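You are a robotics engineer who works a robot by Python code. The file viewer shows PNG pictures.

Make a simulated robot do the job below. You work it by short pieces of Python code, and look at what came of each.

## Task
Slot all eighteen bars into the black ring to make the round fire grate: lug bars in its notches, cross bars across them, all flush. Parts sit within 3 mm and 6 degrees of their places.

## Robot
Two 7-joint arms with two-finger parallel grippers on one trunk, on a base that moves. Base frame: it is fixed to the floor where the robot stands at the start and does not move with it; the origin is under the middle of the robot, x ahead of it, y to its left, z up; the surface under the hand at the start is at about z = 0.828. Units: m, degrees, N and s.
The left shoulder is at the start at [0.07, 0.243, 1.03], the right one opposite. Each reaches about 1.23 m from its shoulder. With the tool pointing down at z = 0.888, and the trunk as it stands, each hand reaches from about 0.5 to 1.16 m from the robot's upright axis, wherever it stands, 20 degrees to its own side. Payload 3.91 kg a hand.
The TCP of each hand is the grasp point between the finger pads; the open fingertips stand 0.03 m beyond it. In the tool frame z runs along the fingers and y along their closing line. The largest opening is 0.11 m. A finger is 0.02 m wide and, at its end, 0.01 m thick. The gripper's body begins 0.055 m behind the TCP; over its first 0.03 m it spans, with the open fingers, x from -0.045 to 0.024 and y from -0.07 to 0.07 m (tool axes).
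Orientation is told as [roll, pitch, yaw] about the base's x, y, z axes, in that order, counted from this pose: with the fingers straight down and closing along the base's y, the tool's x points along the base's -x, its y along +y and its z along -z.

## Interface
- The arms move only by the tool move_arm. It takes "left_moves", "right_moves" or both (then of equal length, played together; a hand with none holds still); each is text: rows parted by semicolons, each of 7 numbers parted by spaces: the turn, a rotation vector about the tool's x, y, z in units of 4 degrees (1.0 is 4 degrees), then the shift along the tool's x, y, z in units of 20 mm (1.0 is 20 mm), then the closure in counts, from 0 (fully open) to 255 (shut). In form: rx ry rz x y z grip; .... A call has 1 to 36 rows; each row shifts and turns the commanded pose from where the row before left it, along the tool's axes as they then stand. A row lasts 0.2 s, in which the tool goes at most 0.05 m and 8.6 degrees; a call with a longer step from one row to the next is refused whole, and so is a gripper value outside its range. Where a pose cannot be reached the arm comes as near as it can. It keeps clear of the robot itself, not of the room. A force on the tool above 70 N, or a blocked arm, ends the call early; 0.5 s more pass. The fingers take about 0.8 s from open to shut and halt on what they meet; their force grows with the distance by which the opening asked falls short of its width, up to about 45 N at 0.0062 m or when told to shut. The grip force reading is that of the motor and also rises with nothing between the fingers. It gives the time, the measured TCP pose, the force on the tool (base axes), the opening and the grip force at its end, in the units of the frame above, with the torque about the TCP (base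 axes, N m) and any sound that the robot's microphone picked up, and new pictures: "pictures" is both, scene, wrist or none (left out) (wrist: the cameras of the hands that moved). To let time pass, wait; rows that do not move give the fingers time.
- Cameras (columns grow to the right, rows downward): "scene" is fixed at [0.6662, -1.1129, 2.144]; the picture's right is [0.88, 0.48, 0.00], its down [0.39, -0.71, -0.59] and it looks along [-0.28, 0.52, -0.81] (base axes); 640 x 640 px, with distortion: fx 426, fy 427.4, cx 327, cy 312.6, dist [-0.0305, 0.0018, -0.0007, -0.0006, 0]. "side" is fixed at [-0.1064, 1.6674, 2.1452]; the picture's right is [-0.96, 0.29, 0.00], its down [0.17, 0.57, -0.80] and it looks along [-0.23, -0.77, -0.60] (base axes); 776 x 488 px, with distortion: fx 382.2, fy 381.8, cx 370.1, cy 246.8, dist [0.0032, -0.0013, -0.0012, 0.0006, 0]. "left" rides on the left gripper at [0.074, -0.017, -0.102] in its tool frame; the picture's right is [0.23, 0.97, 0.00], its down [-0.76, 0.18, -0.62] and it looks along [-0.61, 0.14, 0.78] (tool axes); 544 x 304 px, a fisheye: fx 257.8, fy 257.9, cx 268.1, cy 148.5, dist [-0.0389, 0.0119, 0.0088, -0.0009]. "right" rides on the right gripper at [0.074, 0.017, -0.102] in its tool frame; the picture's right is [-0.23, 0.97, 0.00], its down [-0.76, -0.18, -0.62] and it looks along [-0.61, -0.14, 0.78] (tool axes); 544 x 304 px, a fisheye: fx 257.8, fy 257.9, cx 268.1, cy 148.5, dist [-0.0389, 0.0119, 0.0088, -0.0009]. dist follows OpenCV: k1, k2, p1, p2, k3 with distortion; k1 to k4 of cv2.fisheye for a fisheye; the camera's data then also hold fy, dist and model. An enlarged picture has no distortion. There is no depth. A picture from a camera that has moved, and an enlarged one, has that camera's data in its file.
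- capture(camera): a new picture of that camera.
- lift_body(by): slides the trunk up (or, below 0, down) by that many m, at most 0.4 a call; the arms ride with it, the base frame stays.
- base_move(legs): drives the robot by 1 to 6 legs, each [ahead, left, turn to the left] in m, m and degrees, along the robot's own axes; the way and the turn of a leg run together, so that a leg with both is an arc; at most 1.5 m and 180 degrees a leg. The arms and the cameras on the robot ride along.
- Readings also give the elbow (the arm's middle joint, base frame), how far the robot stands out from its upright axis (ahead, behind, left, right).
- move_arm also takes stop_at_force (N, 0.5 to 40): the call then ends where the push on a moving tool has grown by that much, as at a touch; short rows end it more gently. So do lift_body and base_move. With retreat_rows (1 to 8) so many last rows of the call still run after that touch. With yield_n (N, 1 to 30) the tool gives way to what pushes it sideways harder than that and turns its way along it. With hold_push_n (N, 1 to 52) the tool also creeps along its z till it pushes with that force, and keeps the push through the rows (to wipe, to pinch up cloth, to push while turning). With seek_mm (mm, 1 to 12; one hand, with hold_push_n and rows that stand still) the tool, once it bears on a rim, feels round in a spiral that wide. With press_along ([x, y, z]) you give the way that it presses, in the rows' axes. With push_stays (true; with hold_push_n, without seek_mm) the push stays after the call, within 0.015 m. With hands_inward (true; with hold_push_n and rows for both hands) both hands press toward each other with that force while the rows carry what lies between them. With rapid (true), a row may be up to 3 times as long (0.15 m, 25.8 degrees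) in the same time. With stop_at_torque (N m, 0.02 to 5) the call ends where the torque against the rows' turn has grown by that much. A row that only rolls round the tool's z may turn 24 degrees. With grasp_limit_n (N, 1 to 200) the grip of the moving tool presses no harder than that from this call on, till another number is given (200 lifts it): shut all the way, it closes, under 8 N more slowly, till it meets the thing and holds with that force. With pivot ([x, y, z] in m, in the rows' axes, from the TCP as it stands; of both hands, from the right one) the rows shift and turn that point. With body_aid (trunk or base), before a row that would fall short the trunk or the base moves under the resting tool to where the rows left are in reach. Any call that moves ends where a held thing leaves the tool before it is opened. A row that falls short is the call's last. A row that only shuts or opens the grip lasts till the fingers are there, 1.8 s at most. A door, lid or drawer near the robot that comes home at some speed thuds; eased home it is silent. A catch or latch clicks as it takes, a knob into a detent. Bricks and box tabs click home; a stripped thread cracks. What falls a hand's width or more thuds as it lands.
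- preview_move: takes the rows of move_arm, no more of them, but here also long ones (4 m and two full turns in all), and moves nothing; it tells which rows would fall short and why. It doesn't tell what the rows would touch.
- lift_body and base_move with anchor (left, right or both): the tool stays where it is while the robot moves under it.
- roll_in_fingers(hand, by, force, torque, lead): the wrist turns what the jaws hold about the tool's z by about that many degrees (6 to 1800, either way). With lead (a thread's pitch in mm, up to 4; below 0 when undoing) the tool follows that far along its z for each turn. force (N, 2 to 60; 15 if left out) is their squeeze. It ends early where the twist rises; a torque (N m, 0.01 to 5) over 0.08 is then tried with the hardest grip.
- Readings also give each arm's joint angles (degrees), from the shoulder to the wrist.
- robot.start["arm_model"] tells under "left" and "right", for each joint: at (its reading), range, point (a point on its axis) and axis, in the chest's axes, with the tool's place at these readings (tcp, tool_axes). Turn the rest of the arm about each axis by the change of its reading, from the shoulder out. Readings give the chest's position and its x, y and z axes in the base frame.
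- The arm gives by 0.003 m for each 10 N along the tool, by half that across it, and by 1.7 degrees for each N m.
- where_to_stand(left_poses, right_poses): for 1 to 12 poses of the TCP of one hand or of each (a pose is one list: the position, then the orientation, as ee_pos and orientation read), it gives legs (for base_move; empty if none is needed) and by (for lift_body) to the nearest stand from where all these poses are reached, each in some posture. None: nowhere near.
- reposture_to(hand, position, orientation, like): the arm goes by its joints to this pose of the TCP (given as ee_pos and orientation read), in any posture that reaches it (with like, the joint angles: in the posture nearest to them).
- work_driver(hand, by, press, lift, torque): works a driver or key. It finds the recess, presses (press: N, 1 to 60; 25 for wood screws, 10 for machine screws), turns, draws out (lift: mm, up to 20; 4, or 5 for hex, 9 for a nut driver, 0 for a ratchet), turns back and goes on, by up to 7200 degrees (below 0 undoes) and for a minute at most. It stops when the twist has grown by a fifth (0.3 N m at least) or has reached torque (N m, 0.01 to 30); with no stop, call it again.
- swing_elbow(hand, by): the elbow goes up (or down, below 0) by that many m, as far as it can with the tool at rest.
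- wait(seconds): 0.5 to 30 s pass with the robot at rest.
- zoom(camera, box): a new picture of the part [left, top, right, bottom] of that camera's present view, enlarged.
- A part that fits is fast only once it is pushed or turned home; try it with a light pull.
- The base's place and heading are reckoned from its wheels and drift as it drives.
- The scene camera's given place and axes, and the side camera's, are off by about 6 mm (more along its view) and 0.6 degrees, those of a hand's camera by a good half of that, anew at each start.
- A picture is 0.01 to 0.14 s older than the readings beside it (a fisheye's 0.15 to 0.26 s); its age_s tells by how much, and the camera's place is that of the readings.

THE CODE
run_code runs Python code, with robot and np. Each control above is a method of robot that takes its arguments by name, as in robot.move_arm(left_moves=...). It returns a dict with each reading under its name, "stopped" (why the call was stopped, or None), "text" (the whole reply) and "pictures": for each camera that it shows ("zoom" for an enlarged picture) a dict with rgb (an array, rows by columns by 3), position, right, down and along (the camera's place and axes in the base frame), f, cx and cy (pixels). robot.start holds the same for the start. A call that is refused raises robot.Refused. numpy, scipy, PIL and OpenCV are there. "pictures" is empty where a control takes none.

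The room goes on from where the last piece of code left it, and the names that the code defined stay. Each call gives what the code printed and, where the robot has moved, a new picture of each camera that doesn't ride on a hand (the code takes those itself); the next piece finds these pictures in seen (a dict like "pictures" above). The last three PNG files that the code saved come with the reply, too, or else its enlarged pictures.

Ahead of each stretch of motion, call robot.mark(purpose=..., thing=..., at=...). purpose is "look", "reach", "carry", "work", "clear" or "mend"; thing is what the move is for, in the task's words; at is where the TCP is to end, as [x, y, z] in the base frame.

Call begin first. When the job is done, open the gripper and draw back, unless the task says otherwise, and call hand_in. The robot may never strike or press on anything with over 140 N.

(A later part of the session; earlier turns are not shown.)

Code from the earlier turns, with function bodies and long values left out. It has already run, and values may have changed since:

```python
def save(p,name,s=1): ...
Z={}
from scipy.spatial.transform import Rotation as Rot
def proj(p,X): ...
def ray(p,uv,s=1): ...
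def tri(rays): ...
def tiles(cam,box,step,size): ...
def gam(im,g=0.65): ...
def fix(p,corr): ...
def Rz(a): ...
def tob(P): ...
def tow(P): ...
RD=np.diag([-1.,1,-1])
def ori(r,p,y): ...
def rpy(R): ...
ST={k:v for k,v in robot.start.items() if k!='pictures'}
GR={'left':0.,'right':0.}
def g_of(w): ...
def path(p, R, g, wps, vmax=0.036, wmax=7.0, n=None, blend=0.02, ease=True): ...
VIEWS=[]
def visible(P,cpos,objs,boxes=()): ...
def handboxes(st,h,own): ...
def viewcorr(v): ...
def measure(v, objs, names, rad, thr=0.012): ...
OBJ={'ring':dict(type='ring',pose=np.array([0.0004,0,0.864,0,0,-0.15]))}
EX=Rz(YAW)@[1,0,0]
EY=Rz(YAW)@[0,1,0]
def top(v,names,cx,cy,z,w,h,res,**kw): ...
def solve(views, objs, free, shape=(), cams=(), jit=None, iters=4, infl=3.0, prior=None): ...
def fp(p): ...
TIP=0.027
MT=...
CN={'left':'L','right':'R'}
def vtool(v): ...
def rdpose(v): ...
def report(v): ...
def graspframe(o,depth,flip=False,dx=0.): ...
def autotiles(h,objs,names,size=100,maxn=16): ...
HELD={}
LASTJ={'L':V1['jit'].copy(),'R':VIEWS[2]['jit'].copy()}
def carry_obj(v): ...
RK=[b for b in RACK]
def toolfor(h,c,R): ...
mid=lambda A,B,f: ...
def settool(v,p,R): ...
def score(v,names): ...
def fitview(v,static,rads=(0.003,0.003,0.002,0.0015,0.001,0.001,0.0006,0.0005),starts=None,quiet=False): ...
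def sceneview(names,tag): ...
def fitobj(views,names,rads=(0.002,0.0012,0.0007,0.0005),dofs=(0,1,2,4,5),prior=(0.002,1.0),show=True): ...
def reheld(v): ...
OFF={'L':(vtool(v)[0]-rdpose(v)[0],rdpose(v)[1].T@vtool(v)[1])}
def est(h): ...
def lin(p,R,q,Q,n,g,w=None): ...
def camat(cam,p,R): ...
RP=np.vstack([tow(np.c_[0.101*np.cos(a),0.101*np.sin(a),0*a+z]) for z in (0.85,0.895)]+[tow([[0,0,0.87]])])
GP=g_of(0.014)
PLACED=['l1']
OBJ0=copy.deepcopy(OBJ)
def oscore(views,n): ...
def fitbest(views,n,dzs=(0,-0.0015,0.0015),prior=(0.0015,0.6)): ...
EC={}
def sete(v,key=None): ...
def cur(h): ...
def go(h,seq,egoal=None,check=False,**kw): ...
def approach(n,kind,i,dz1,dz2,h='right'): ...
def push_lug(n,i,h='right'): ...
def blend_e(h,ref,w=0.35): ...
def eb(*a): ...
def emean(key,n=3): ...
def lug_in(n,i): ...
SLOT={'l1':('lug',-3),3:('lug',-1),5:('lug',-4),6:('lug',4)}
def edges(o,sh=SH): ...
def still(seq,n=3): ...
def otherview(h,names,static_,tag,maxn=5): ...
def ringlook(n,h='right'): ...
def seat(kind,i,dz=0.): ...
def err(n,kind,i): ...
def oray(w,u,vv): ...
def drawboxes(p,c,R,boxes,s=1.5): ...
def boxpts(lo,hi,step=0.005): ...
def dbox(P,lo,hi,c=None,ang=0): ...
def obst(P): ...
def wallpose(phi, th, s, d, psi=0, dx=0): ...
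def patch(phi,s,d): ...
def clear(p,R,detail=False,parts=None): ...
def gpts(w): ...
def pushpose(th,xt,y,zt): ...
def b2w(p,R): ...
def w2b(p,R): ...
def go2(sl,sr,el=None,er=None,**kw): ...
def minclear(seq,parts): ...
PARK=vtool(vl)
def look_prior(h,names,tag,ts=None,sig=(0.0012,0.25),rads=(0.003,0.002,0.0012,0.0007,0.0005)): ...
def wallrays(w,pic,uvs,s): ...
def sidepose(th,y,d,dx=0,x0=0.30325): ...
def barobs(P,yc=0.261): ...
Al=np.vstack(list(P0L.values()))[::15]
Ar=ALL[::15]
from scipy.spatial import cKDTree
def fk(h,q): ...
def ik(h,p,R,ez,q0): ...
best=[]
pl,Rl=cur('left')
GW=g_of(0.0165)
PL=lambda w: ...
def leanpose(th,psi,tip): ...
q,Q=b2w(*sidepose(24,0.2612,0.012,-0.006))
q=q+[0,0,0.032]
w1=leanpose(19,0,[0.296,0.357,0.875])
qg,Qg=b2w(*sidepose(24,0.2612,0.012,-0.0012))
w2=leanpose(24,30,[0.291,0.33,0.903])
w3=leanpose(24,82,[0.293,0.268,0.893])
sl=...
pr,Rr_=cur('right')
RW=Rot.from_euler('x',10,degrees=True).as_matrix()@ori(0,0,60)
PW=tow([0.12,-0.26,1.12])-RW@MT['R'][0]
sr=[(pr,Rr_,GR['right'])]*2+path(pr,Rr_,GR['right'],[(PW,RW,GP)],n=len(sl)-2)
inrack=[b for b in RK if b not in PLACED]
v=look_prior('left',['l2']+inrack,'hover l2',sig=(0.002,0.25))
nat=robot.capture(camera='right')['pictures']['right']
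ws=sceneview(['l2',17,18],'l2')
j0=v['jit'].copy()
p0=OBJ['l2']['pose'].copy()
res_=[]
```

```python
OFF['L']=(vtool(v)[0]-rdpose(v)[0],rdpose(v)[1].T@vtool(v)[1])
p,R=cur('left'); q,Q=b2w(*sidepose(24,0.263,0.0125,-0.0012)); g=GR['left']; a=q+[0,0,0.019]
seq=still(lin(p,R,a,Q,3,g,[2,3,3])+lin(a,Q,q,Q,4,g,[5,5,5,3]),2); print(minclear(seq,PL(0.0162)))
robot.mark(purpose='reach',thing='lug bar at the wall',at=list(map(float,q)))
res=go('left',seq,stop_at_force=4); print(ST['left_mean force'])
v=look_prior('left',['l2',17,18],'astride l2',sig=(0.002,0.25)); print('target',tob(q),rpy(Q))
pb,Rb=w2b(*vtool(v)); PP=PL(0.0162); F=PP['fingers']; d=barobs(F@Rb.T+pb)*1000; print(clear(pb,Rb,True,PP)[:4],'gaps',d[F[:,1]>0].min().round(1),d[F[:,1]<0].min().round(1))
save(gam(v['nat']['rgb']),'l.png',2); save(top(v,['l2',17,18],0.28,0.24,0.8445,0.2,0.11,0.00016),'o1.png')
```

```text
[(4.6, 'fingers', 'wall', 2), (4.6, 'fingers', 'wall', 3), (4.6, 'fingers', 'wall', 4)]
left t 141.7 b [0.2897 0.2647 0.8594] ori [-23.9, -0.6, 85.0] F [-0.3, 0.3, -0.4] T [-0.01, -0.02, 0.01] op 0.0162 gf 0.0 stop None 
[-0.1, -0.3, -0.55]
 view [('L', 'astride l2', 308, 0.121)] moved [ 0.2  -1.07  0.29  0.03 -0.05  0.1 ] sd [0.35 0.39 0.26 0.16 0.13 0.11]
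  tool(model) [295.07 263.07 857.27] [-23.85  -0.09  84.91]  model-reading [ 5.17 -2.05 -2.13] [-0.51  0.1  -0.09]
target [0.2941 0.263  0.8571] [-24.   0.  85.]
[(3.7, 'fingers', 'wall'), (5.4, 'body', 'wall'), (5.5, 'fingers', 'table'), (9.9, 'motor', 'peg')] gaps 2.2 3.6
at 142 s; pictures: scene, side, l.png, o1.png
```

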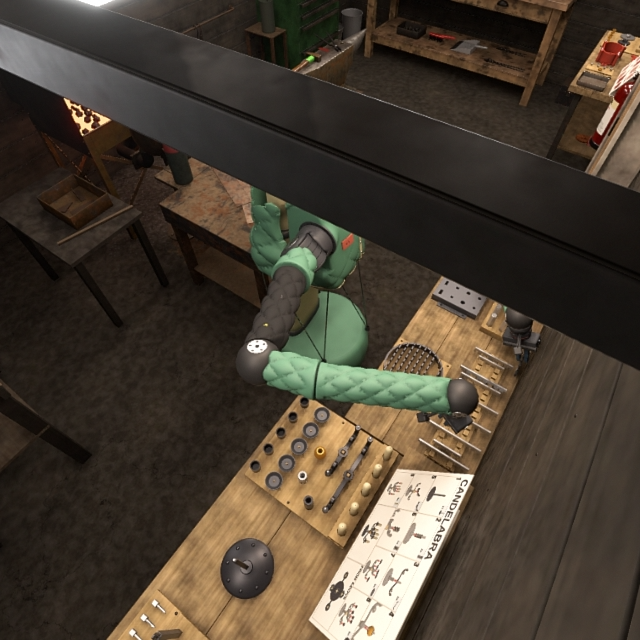

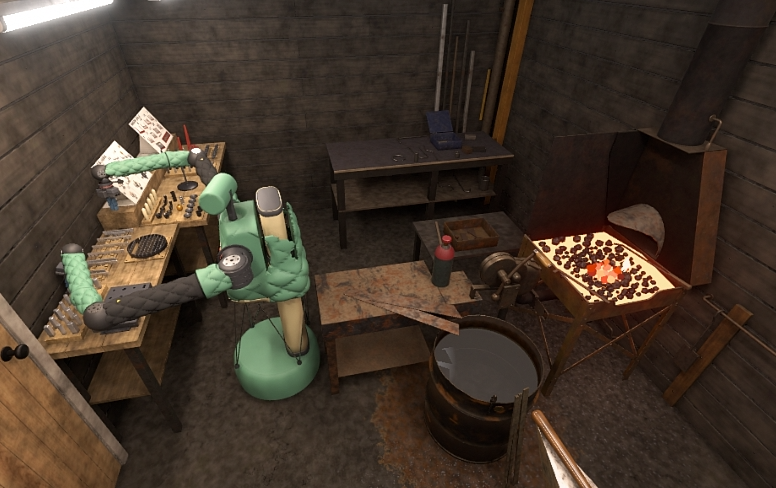

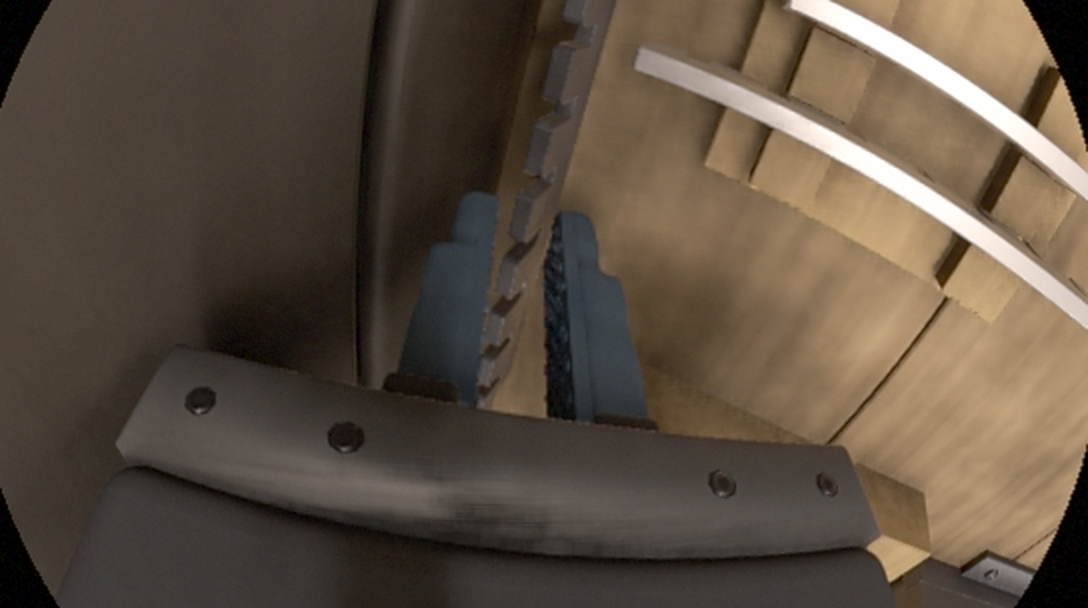

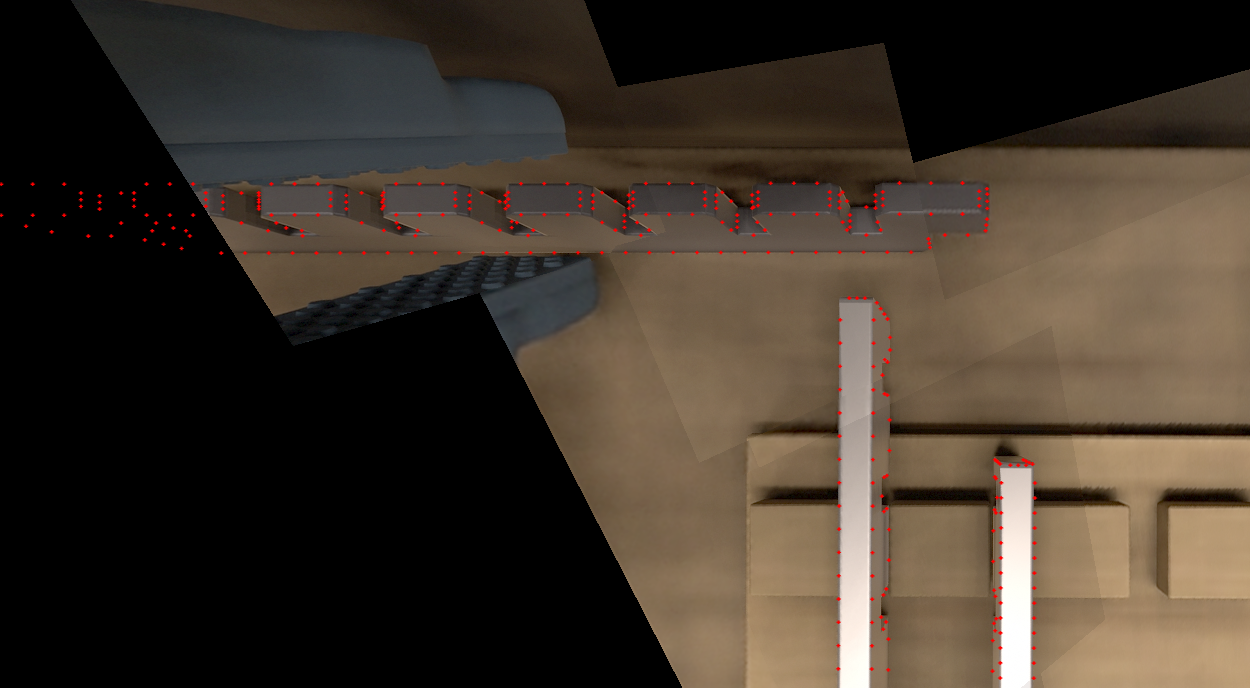

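```python
p,R=cur('left')
robot.mark(purpose='reach',thing='grip the lug bar at the wall',at=list(map(float,p)))
res=go('left',[(p,R,g_of(0.010)),(p,R,255),(p,R,255),(p,R,255)]); print(ST['left_mean force'])
HELD['left']=('l2',np.array([0,0,TIP-0.0115]),RD.copy())
v=look_prior('left',[17,18],'grip l2',ts=autotiles('left',OBJ,[17,18],maxn=3)[1]+tiles('left',[230,0,340,170],60,110),sig=(0.0005,0.1),rads=(0.001,0.0006)); carry_obj(v)
fitbest([v],'l2',dzs=(0,0.0015,-0.0015,0.003),prior=(0.002,1.0)); reheld(v)
save(gam(v['nat']['rgb']),'l.png',2); save(top(v,['l2',17,18],0.28,0.24,0.8445,0.2,0.11,0.00016),'o1.png')
```

```text
left t 147.9 b [0.2902 0.2646 0.8596] ori [-23.9, -0.6, 85.0] F [0.1, 0.2, -0.5] T [-0.06, 0.0, 0.03] op 0.0045 gf 44.4 stop None 
[-0.12, 0.14, 0.06]
 view [('L', 'grip l2', 64, 0.246)] moved [-0.07  0.06 -0.09 -0.01  0.02 -0.02] sd [0.27 0.3  0.4  0.09 0.09 0.09]
  tool(model) [295.1  263.73 858.42] [-23.85  -0.07  85.05]  model-reading [ 4.76 -1.29 -1.18] [-0.52  0.09  0.05]
 obj [('L', 'grip l2', 90, 0.076)]
   l2 [301.07 264.4  844.74 -24.37  -0.21  89.94] sd [0.24, 0.15, 0.46, 0.44, 0.63, 0.32]
   score [63]
   in tool [-0.65  0.07 14.92] [-0.52 -0.09 -0.16]
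at 148 s; pictures: scene, side, l.png, o1.png
```

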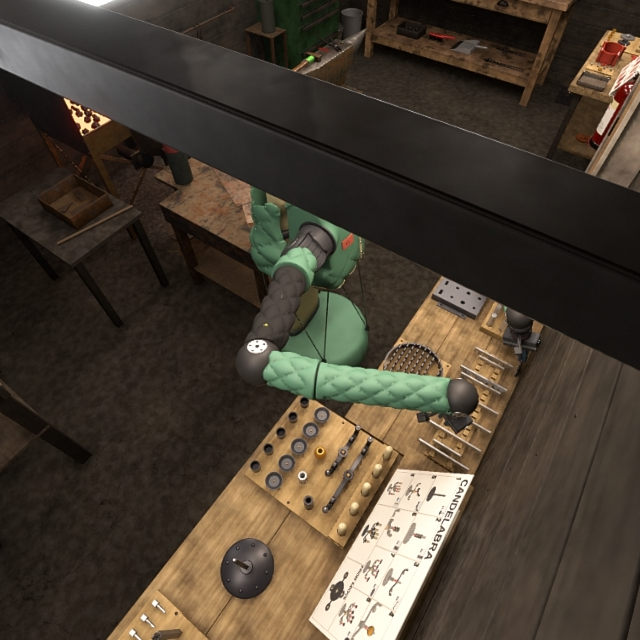

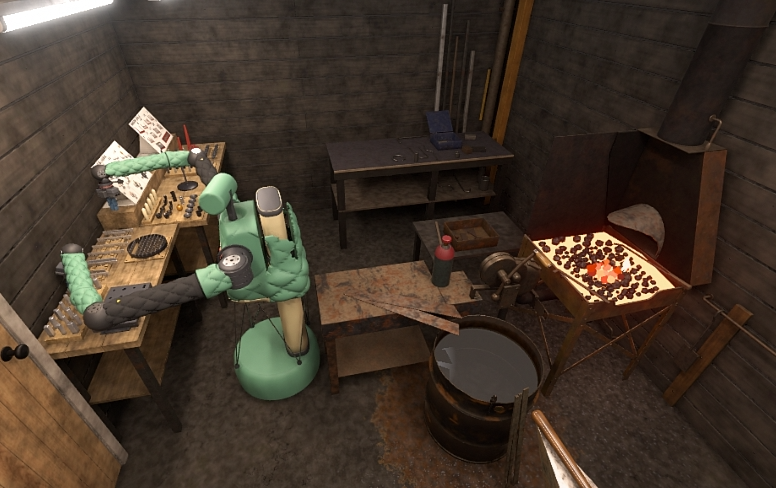

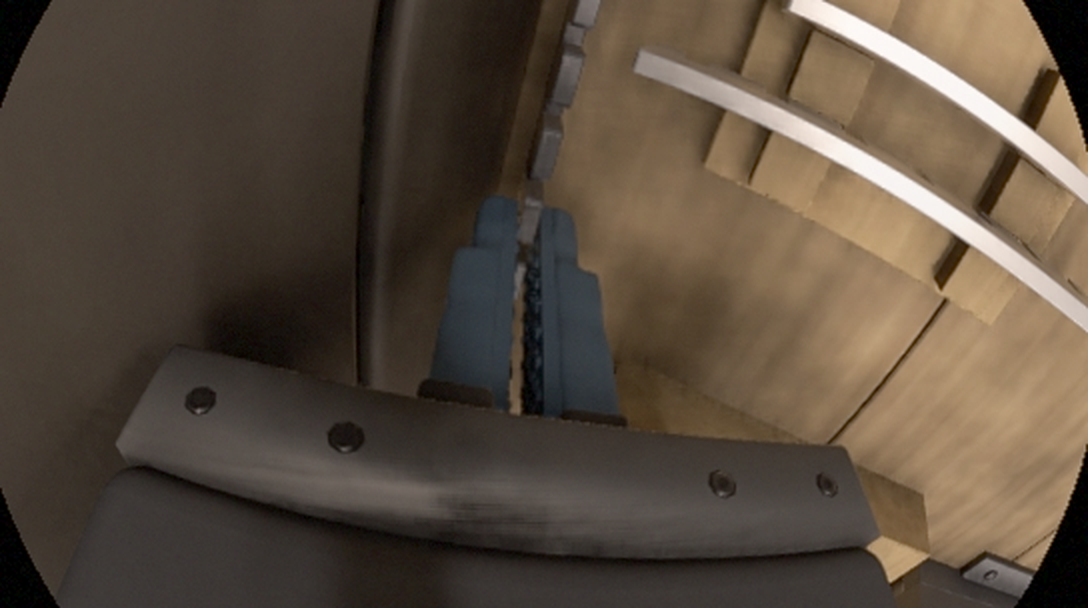

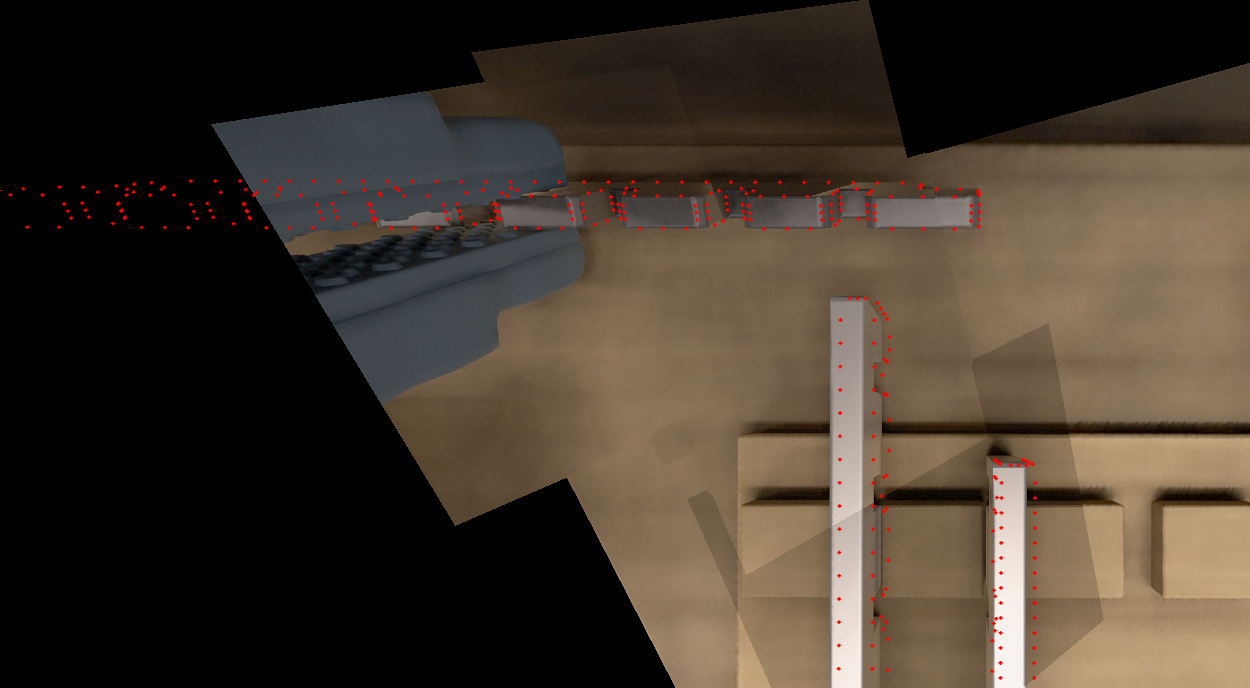

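```python
p,R=cur('left'); q,Q=toolfor('left',*seat('lug',3,0.031))
wps=[(p+[0,0,0.03]-EX*0.004,R,255),(p+[0,0,0.06]-EX*0.012-EY*0.025,R,255),(tow([0.25,0.195,0.925]),mid(R,Q,0.15),255),(q+[0,0,0.018]+(p-q)*[0.02,0.02,0],Q,255),(q,Q,255)]
seq=still([(p+[0,0,0.004],R,255)]+path(p+[0,0,0.004],R,255,wps,vmax=0.028,blend=0.008))
PP=PL(0.0045); PP['bar']=boxpts([-0.081,-0.0025,0.015],[0.081,0.0025,0.039]); print(len(seq),[clear(*w2b(a,b),True,PP)[0] for a,b,g in seq[:12]])
robot.mark(purpose='carry',thing='lug bar from the wall to its place in the ring',at=list(map(float,q)))
res=go('left',seq,eb(0.5,0,1,-0.4,-0.2,-0.1),check=True)
OFF['L']=(np.array([0.003,-0.0015,-0.0022]),OFF['L'][1])
wr=look_prior('right',['ring']+PLACED,'watch',sig=(0.004,0.5),rads=(0.003,0.003,0.002,0.0012,0.0007,0.0005)); LASTJ['R']=wr['jit'].copy(); sete(wr); OFF['R']=(vtool(wr)[0]-rdpose(wr)[0],rdpose(wr)[1].T@vtool(wr)[1])
def ringlook(n,h='right'):
    near=['ring']+PLACED; cam=CN[h]; nat=robot.capture(camera=h)['pictures'][h]; o='left' if h=='right' else 'right'
    v=dict(cam=cam,tiles=[nat],tag='ring %s'%n,st=dict(ST),nat=nat); settool(v,*est(h)); carry_obj(v)
    v['tiles']=(autotiles(h,OBJ,[n],maxn=2)[1] if h in HELD else [])+autotiles(h,OBJ,near,maxn=7)[1]
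    starts=[v['jit'].copy()]; settool(v,*cur(h)); starts.append(v['jit'].copy())
    fitview(v,near,starts=starts,quiet=True); OFF[cam]=(vtool(v)[0]-rdpose(v)[0],rdpose(v)[1].T@vtool(v)[1])
    vl=otherview(o,[n,'ring'],near,'obs',maxn=4)
    if h in HELD: fitbest([v,vl],n); reheld(v)
    return v,vl
v,vl=ringlook('l2','left'); err('l2','lug',3); sete(v)
save(top(v,['ring']+PLACED+['l2'],0,0,0.863,0.26,0.22,0.0003),'o1.png'); save(top(vl,['ring']+PLACED+['l2'],0,0,0.88,0.26,0.22,0.0003),'o2.png')
```

```text
21 [(4.0, 'bar', 'table'), (7.8, 'body', 'wall'), (10.8, 'body', 'wall'), (16.1, 'body', 'wall'), (26.0, 'body', 'wall'), (32.6, 'bar', 'peg'), (34.4, 'bar', 'rack'), (34.3, 'bar', 'rack'), (34.1, 'bar', 'rack'), (34.1, 'bar', 'rack'), (34.1, 'bar', 'rack'), (34.2, 'bar', 'rack')]
left t 152.2 b [ 0.0597 -0.0006  0.9086] ori [0.5, 0.0, 85.1] F [-0.6, -0.6, -1.4] T [-0.03, -0.03, 0.01] op 0.0045 gf 45.0 stop None 
 view [('R', 'watch', 1789, 0.158)] moved [-1.35 -0.46  0.41 -0.04  0.03  0.19] sd [0.21 0.33 0.25 0.05 0.04 0.03]
  tool(model) [ 165.29 -182.69 1028.65] [ 5.   -8.59 59.77]  model-reading [ 3.44 -1.2  -2.65] [0.18 0.13 0.  ]
  e[None] [ 1.22  0.69  0.83  0.2  -0.01  0.37]
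 view [('L', 'ring l2', 1614, 0.14)] score 858 sd [0.18 0.16 0.11 0.05 0.05 0.03] jit [-2.38 -4.14 -2.76  0.07  0.23  0.03]
  tool(model) [ 64.75  -1.77 906.32] [ 0.8   0.46 85.15]  model-reading [ 4.95 -1.6  -2.28] [-0.43  0.34  0.04]
 observer [('R', 'obs', 1791, 0.157)] [-1.6  -0.43  1.18  0.05  0.1  -0.05]
 obj [('L', 'ring l2', 82, 0.176), ('R', 'obs', 106, 0.118)]
   l2 [ 64.51  -1.18 891.5    0.29   0.88  89.64] sd [0.16, 0.13, 0.29, 0.33, 0.27, 0.16]
   score [40, 73]
   in tool [-0.71  0.04 14.82] [-0.51  0.41 -0.51]
  ERR l2 along -0.57 across -2.45 up 28.41 roll 0.30 pitch 0.79 yaw -0.01
  e[None] [ 3.   -0.07 -1.69 -0.69  0.09  0.23]
at 152 s; pictures: scene, side, o1.png, o2.png
```

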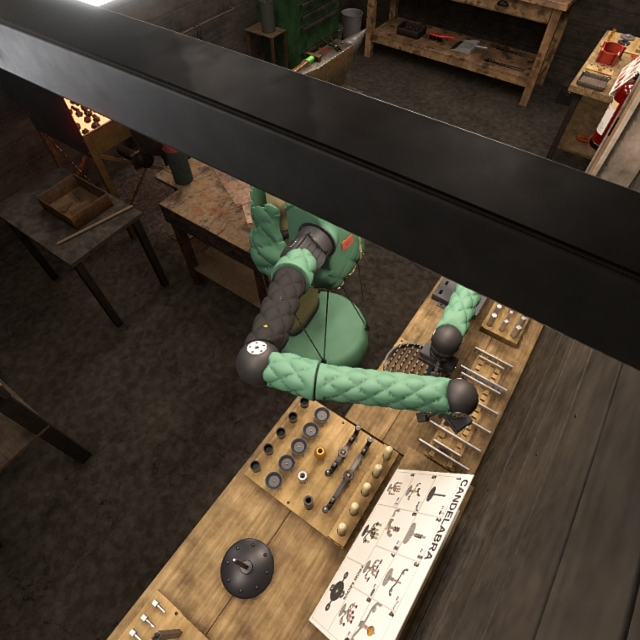

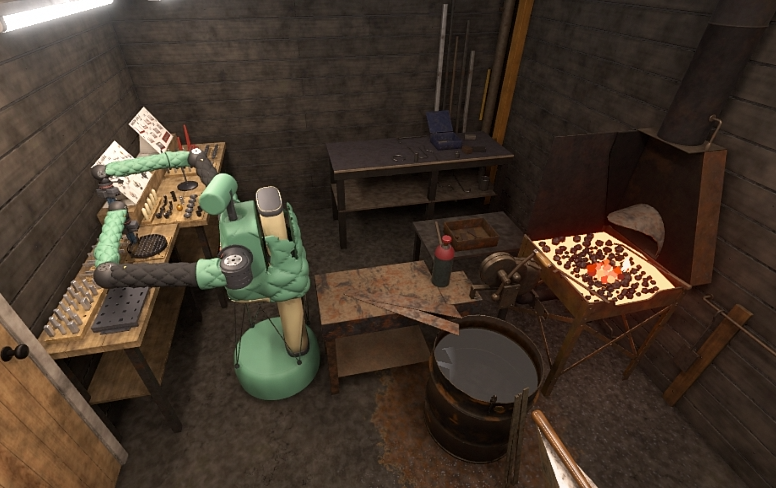

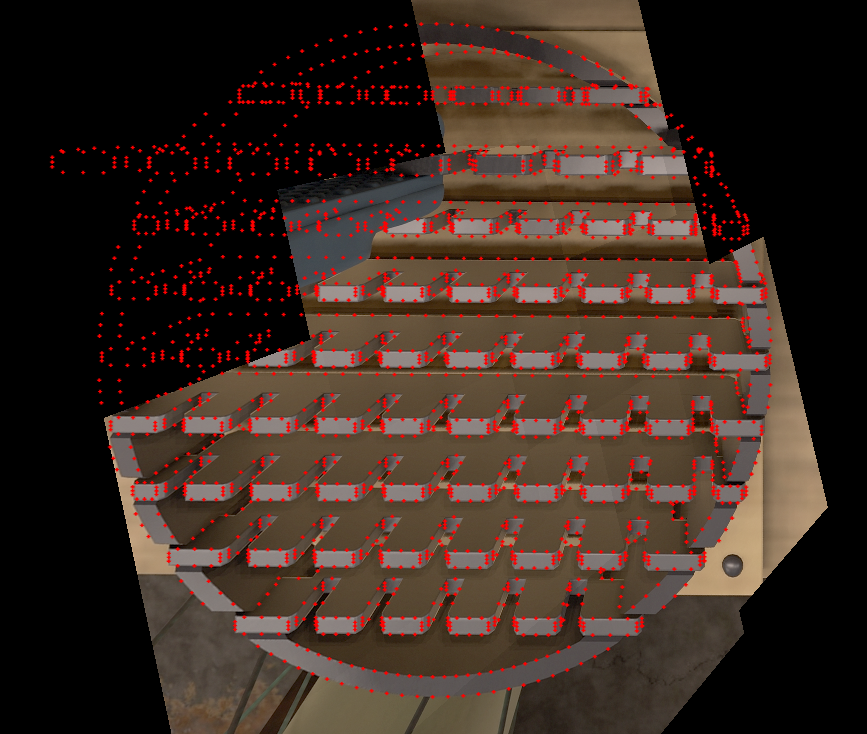

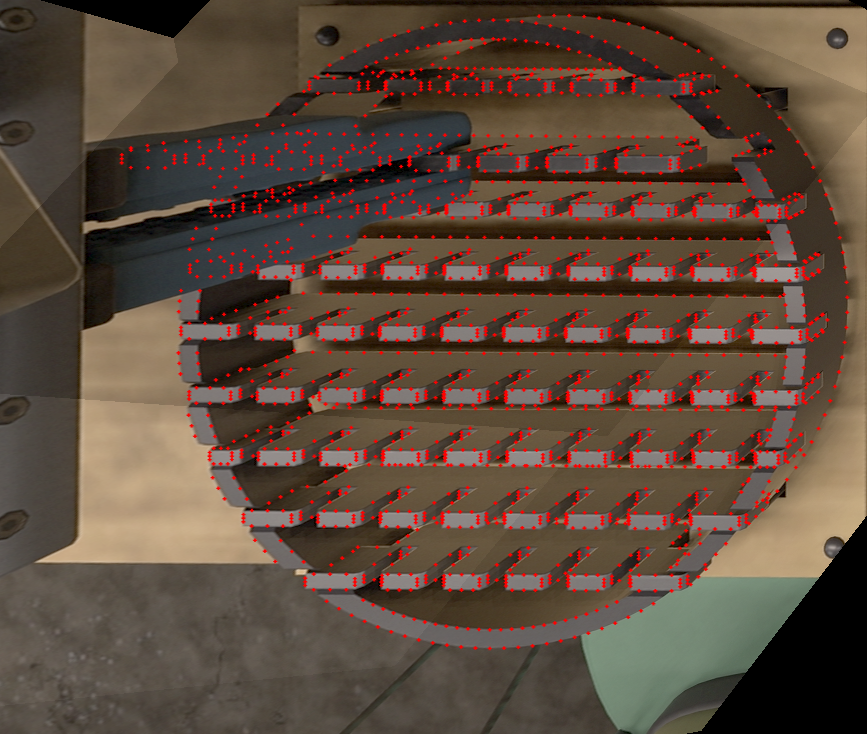

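```python
def refresh(views,rads=(0.0012,0.0008,0.0005,0.0005),show=True):
    free={n:list(range(6)) for n in PLACED}; free['ring']=[0,1,5]; near=['ring']+PLACED
    for rad in rads:
        for w in views: carry_obj(w) if w['cam'] in 'LR' else None
        for w in views: w['M']=measure(w,OBJ,near,rad)
        stats,sd=solve(views,OBJ,free,jit=(0.004,0.6),iters=2,prior=(0.0008,0.4))
    for w in views:
        if w['cam'] in 'LR': LASTJ[w['cam']]=w['jit'].copy(); carry_obj(w)
    print(' refresh',stats,'ring',fp(OBJ['ring']['pose']))
    if show:
        for n in PLACED: err(n,*SLOT[n])
ws=sceneview(['ring'],'ring'); refresh([v,vl,ws]); report(v); fitbest([v,vl],'l2'); reheld(v); err('l2','lug',3); sete(v)
print([(n,oscore([v,vl],n),len(v['M'].get(n,[])),len(vl['M'].get(n,[]))) for n in ['ring']+PLACED])
save(top(vl,['ring']+PLACED+['l2'],0,0,0.863,0.23,0.22,0.0002),'o2.png')
```

```text
refresh [('L', 'ring l2', 1634, 0.076), ('R', 'obs', 1827, 0.096), ('S', 'ring', 220, 0.282)] ring [  2.01  -0.4  863.08  -0.08  -0.01  -0.27]
  ERR l1 along -0.11 across -0.08 up 0.20 roll 0.23 pitch -0.01 yaw -0.29
  ERR 3 along -0.33 across 0.03 up 0.08 roll -0.09 pitch 0.04 yaw -0.04
  ERR 5 along -0.74 across -0.38 up 0.17 roll 0.12 pitch 0.01 yaw -0.06
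  ERR 6 along -0.95 across 0.41 up 0.01 roll -0.25 pitch 0.17 yaw 0.01
  ERR 11 along -0.55 across 0.44 up -0.03 roll -0.65 pitch -0.06 yaw -0.06
  ERR 12 along 0.47 across 0.06 up 0.04 roll -0.75 pitch -0.01 yaw -0.21
  ERR 15 along -0.82 across -0.03 up 0.13 roll -0.59 pitch 0.06 yaw 0.19
  ERR 16 along -0.80 across -0.02 up -0.01 roll -0.43 pitch -0.29 yaw -0.28
  tool(model) [ 64.54  -1.8  906.88] [ 0.61  0.52 85.13]  model-reading [ 4.74 -1.62 -1.72] [-0.51  0.16  0.03]
 obj [('L', 'ring l2', 82, 0.122), ('R', 'obs', 107, 0.099)]
   l2 [ 64.32  -1.12 891.48   0.2    0.9   89.7 ] sd [0.14, 0.12, 0.29, 0.32, 0.27, 0.15]
   score [44, 77]
   in tool [-0.82  0.05 15.4 ] [-0.41  0.38 -0.43]
  ERR l2 along -0.47 across -2.32 up 28.39 roll 0.21 pitch 0.82 yaw -0.03
  e[None] [ 2.78 -0.1  -1.13 -0.76 -0.1   0.21]
[('ring', [131, 221], 148, 248), ('l1', [156, 169], 220, 215), (3, [184, 154], 262, 234), (5, [124, 137], 171, 167), (6, [51, 128], 86, 160), (11, [115, 138], 172, 193), (12, [146, 169], 211, 230), (15, [178, 176], 257, 238), (16, [64, 87], 107, 142)]
at 152 s; pictures: o2.png
```

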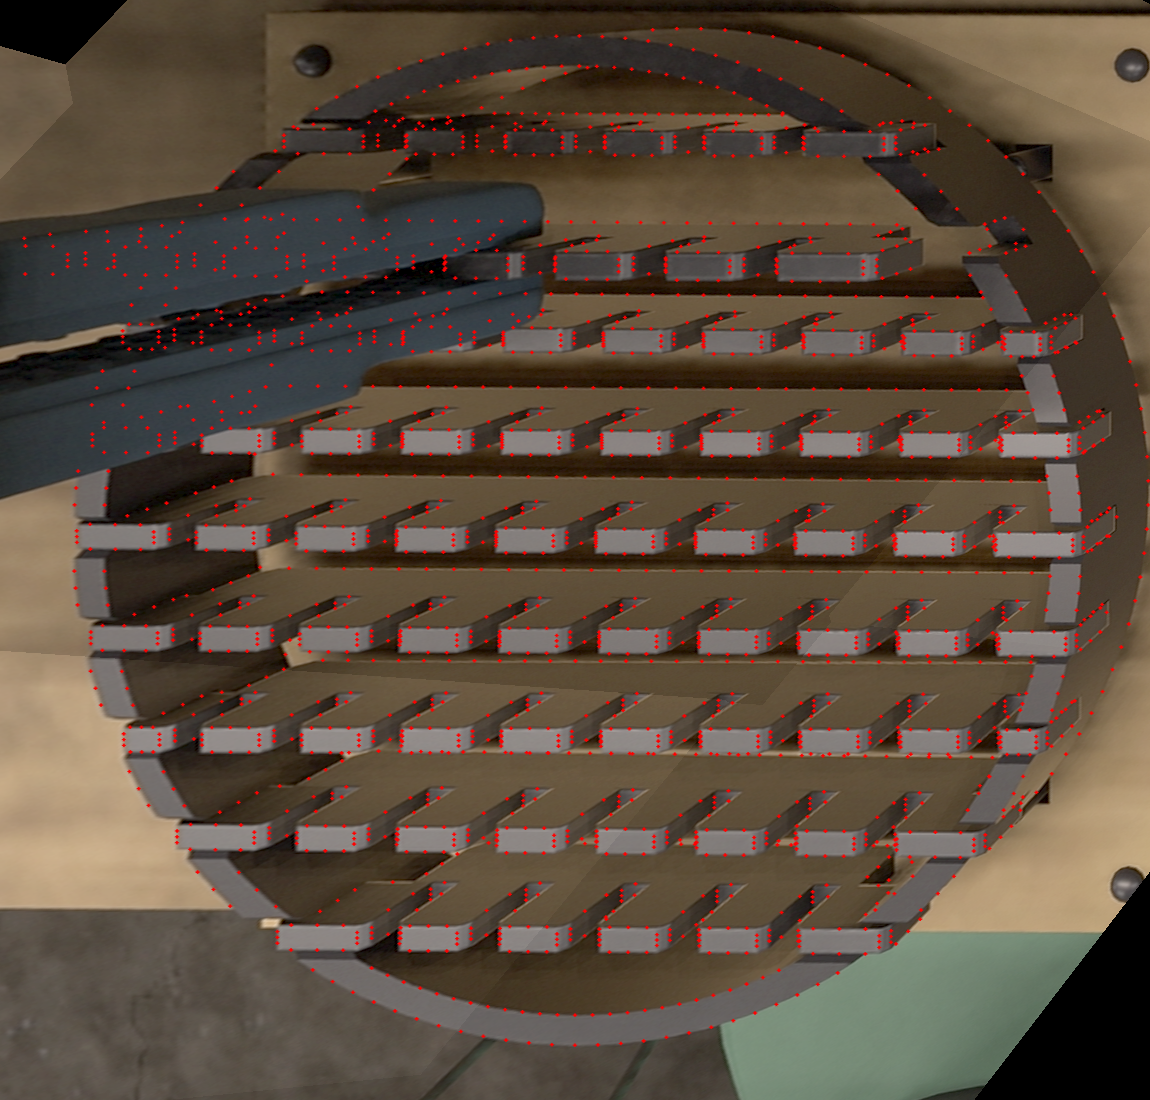

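```python
n_,hc,hR=HELD['left']; HELD['left']=(n_,np.array([-0.00075,0.00005,0.0152]),RD@Rot.from_euler('xyz',[-0.2,0.15,-0.27],degrees=True).as_matrix())
blend_e('left',eb(2.0,-0.3,-0.8,-0.55,-0.15,0.05),0.3)
res=approach('l2','lug',3,0.0275,0.0138,h='left'); assert not res['stopped']
v,vl=ringlook('l2','left'); err('l2','lug',3); e_prev=EC['left'].copy(); sete(v)
save(top(v,['ring']+PLACED+['l2'],0.04,-0.04,0.87,0.16,0.14,0.00015),'o1.png')
```

```text
left t 154.4 b [ 0.0569 -0.0014  0.8941] ori [0.1, -0.7, 85.1] F [0.4, 0.3, -0.9] T [0.02, -0.02, 0.02] op 0.0045 gf 44.7 stop None 
 view [('L', 'ring l2', 1607, 0.075)] score 1119 sd [0.13 0.13 0.08 0.04 0.04 0.03] jit [-0.06 -2.29 -2.41  0.14  0.02 -0.07]
  tool(model) [ 61.63  -2.53 892.87] [ 0.34 -0.37 85.15]  model-reading [ 4.57 -1.49 -1.23] [-0.3   0.26  0.05]
 observer [('R', 'obs', 1534, 0.095)] [-1.49 -0.06  0.75  0.08  0.07 -0.06]
 obj [('L', 'ring l2', 75, 0.073), ('R', 'obs', 106, 0.069)]
   l2 [ 61.43  -1.66 877.49  -0.11  -0.16  89.96] sd [0.15, 0.13, 0.3, 0.32, 0.28, 0.16]
   score [46, 83]
   in tool [-0.77  0.1  15.39] [-0.45  0.21 -0.2 ]
  ERR l2 along -1.01 across 0.57 up 14.40 roll -0.10 pitch -0.25 yaw 0.22
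  e[None] [ 2.07 -0.77 -0.24 -0.39  0.03  0.32]
at 154 s; pictures: scene, side, o1.png
```

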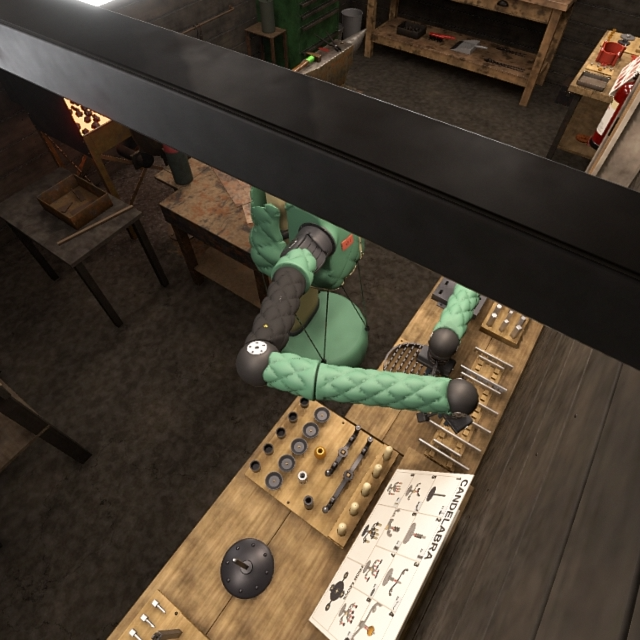

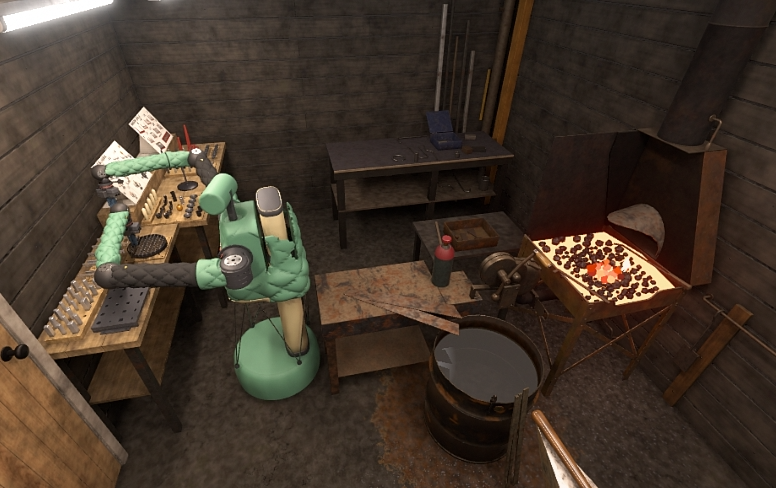

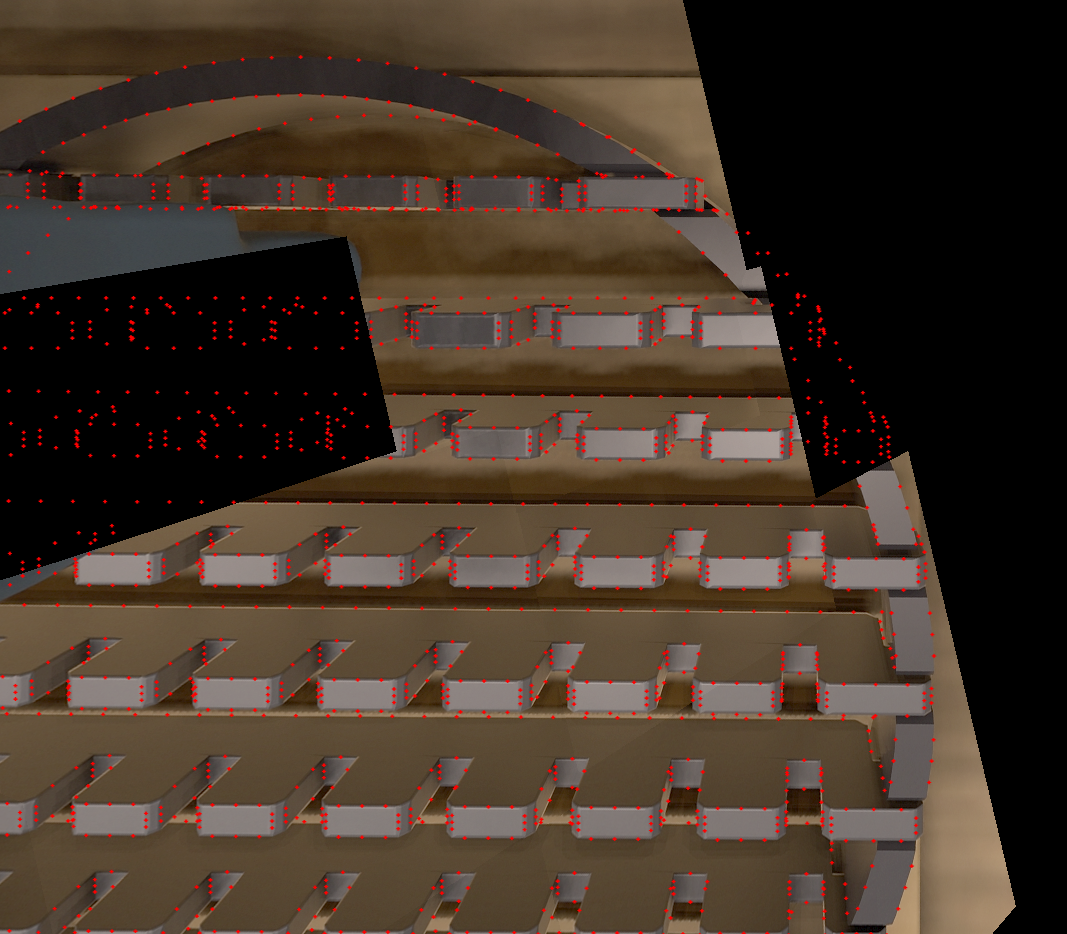

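```python
blend_e('left',e_prev,0.3)
res=push_lug('l2',3,h='left')
v,vl=ringlook('l2','left'); err('l2','lug',3)
save(top(vl,['ring']+PLACED+['l2'],0,0,0.863,0.26,0.22,0.0003),'o2.png')
```

```text
left t 156.4 b [ 0.0573 -0.      0.8798] ori [0.2, -0.6, 84.8] F [1.7, 0.3, 5.9] T [0.03, -0.05, 0.03] op 0.0044 gf 44.9 stop None 
  mean force [2.65, -0.24, 5.66]
 view [('L', 'ring l2', 1447, 0.068)] score 1027 sd [0.13 0.13 0.09 0.05 0.05 0.03] jit [-1.86 -3.84 -1.54  0.14  0.05 -0.01]
  tool(model) [ 61.8   -1.52 878.5 ] [ 0.17 -0.24 84.84]  model-reading [ 4.33 -1.9  -1.3 ] [-0.36  0.    0.04]
 observer [('R', 'obs', 1354, 0.097)] [-1.24  0.17  0.6   0.1   0.03 -0.09]
 obj [('L', 'ring l2', 76, 0.056), ('R', 'obs', 101, 0.08)]
   l2 [ 61.77  -0.71 863.15   0.03   0.18  89.64] sd [0.15, 0.13, 0.32, 0.28, 0.3, 0.17]
   score [49, 77]
   in tool [-0.75 -0.02 15.35] [-0.14  0.42 -0.21]
  ERR l2 along -0.03 across 0.24 up 0.06 roll 0.04 pitch 0.10 yaw -0.10
at 156 s; pictures: scene, side, o2.png
```

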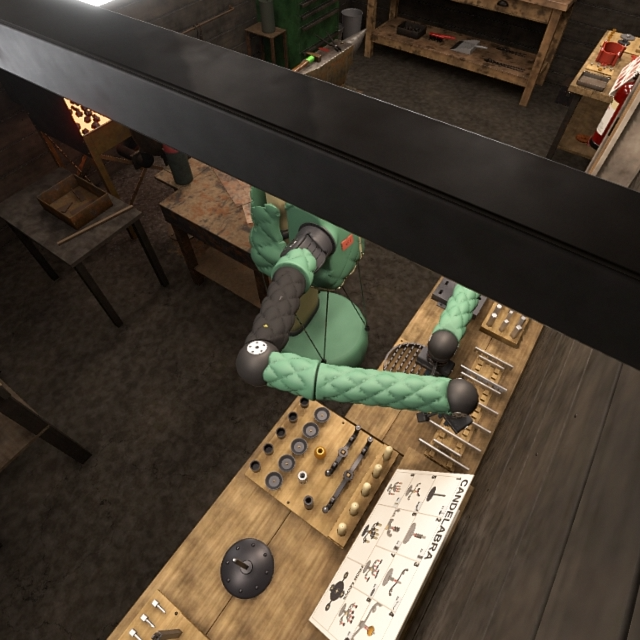

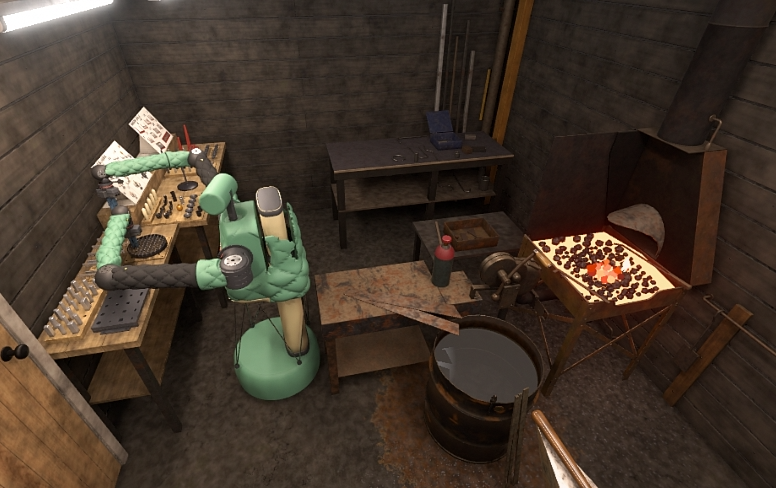

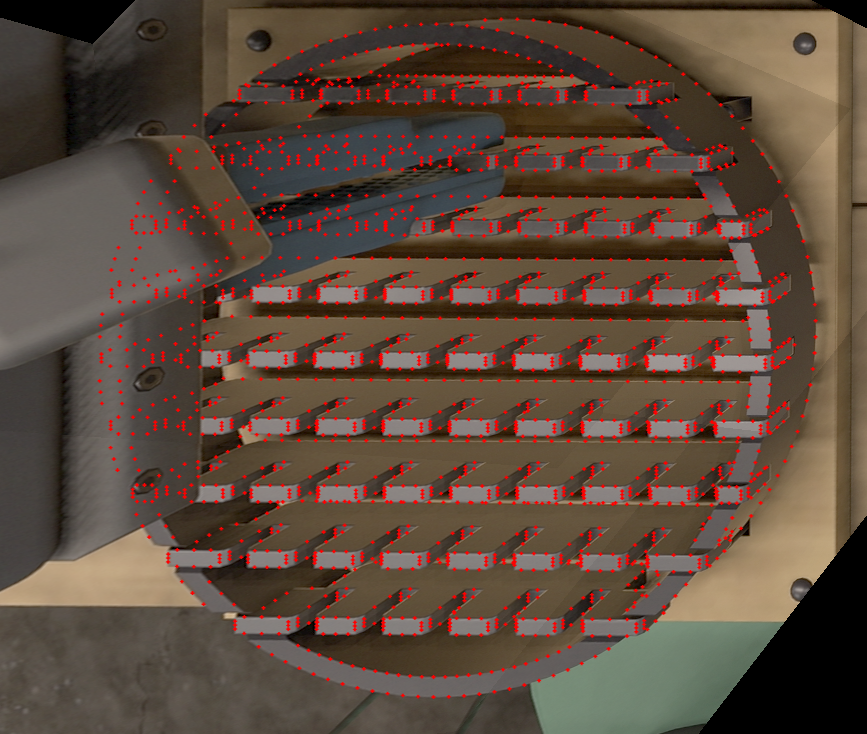

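```python
SLOT.update({2:('cross',-4),1:('cross',-2),4:('cross',-1),7:('cross',0),10:('cross',1),13:('cross',-3),14:('cross',2),17:('cross',4),18:('cross',3)})
pl,Rl=cur('left'); g=g_of(0.0095)
sl=[(pl,Rl,g)]+path(pl,Rl,g,[(pl+[0,0,0.04],Rl,g),(PARK[0],PARK[1],g)],vmax=0.03,wmax=7.8,blend=0.014)
pr,Qr=cur('right'); q,Q=graspframe(OBJ[2],-0.016)
sr=[(pr,Qr,GP)]+path(pr,Qr,GP,[(q+[0,0,0.035],Q,GP),(q,Q,GP)],n=len(sl)-1,blend=0.02)
robot.mark(purpose='reach',thing='cross bar in the rack (left hand lets go and draws back)',at=list(map(float,q)))
res=go2(still(sl),still(sr),el=np.zeros(6),er=emean('rack')); PLACED.append(HELD.pop('left')[0])
def static(): return [n for n in OBJ if n not in [x[0] for x in HELD.values()]]
def racklook(n,h='right'):
    inrack=[b for b in RK if b not in PLACED]
    v=look_prior(h,inrack+(['ring'] if len(inrack)<6 else []),'hover %s'%n,sig=(0.002,0.2)); sete(v,'rack'); OFF['R']=(vtool(v)[0]-rdpose(v)[0],rdpose(v)[1].T@vtool(v)[1])
    fitobj([v],[n],rads=(0.0008,0.0005),dofs=(0,1,5),prior=(0.0005,0.2)); return v
v=racklook(2)
OFF['L']=(np.array([0.0036,-0.0014,-0.002]),OFF['L'][1])
wl=look_prior('left',['ring']+PLACED,'park',sig=(0.004,0.5),rads=(0.003,0.003,0.002,0.0012,0.0007,0.0005)); LASTJ['L']=wl['jit'].copy()
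ws=sceneview(['ring'],'ring'); refresh([wl,ws])
save(gam(v['nat']['rgb']),'r.png',2); save(top(wl,['ring']+PLACED,0,0,0.863,0.23,0.22,0.0002),'o2.png')
```

```text
left t 162.0 b [-0.031   0.2578  1.012 ] ori [-10.7, -11.7, -30.0] F [0.5, 0.6, 0.1] T [0.03, 0.02, 0.04] op 0.0089 gf 0.0 stop None 
right t 162.0 b [ 0.2102 -0.1807  0.9003] ori [-0.3, 0.1, -5.5] F [-0.9, -0.5, -0.2] T [-0.02, -0.01, -0.02] op 0.0135 gf 0.2 stop None 
 view [('R', 'hover 2', 557, 0.089)] moved [-0.52 -0.75  0.09  0.1  -0.03 -0.01] sd [0.11 0.24 0.19 0.08 0.04 0.04]
  tool(model) [ 212.95 -181.97  896.98] [-0.11  0.11 -5.53]  model-reading [ 2.58 -1.53 -3.32] [ 0.19 -0.01 -0.03]
  e[rack] [ 0.68 -0.4   1.85  0.16  0.11  0.05]
 obj [('R', 'hover 2', 65, 0.042)]
   2 [ 213.23 -181.8   853.57    0.      0.     -0.3 ] sd [0.22, 0.07, 0.13]
 view [('L', 'park', 2262, 0.107)] moved [-0.23  1.19  0.44 -0.03 -0.14  0.  ] sd [0.17 0.22 0.18 0.03 0.03 0.02]
  tool(model) [ -26.25  256.05 1010.74] [-10.81 -11.4  -30.1 ]  model-reading [ 4.57 -2.14 -1.26] [ 0.05  0.31 -0.13]
 refresh [('L', 'park', 2273, 0.058), ('S', 'ring', 990, 0.25)] ring [  2.31  -0.55 863.08  -0.08  -0.01  -0.35]
  ERR l1 along -0.08 across 0.10 up 0.16 roll 0.24 pitch -0.02 yaw -0.22
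  ERR 3 along -0.32 across 0.12 up 0.16 roll 0.31 pitch -0.02 yaw -0.02
  ERR 5 along -0.71 across -0.24 up 0.18 roll 0.16 pitch -0.05 yaw 0.03
  ERR 6 along -0.79 across 0.78 up 0.29 roll -0.19 pitch -0.04 yaw -0.02
  ERR 11 along -0.59 across 0.53 up 0.14 roll 0.38 pitch -0.01 yaw 0.00
  ERR 12 along 0.47 across 0.11 up 0.16 roll 0.32 pitch -0.01 yaw -0.16
  ERR 15 along -0.85 across 0.06 up 0.14 roll 0.29 pitch -0.03 yaw 0.21
  ERR 16 along -0.74 across 0.27 up 0.20 roll 0.36 pitch -0.03 yaw -0.08
  ERR l2 along 0.70 across 0.59 up 0.24 roll 0.30 pitch -0.03 yaw 0.05
at 162 s; pictures: scene, side, r.png, o2.png
```

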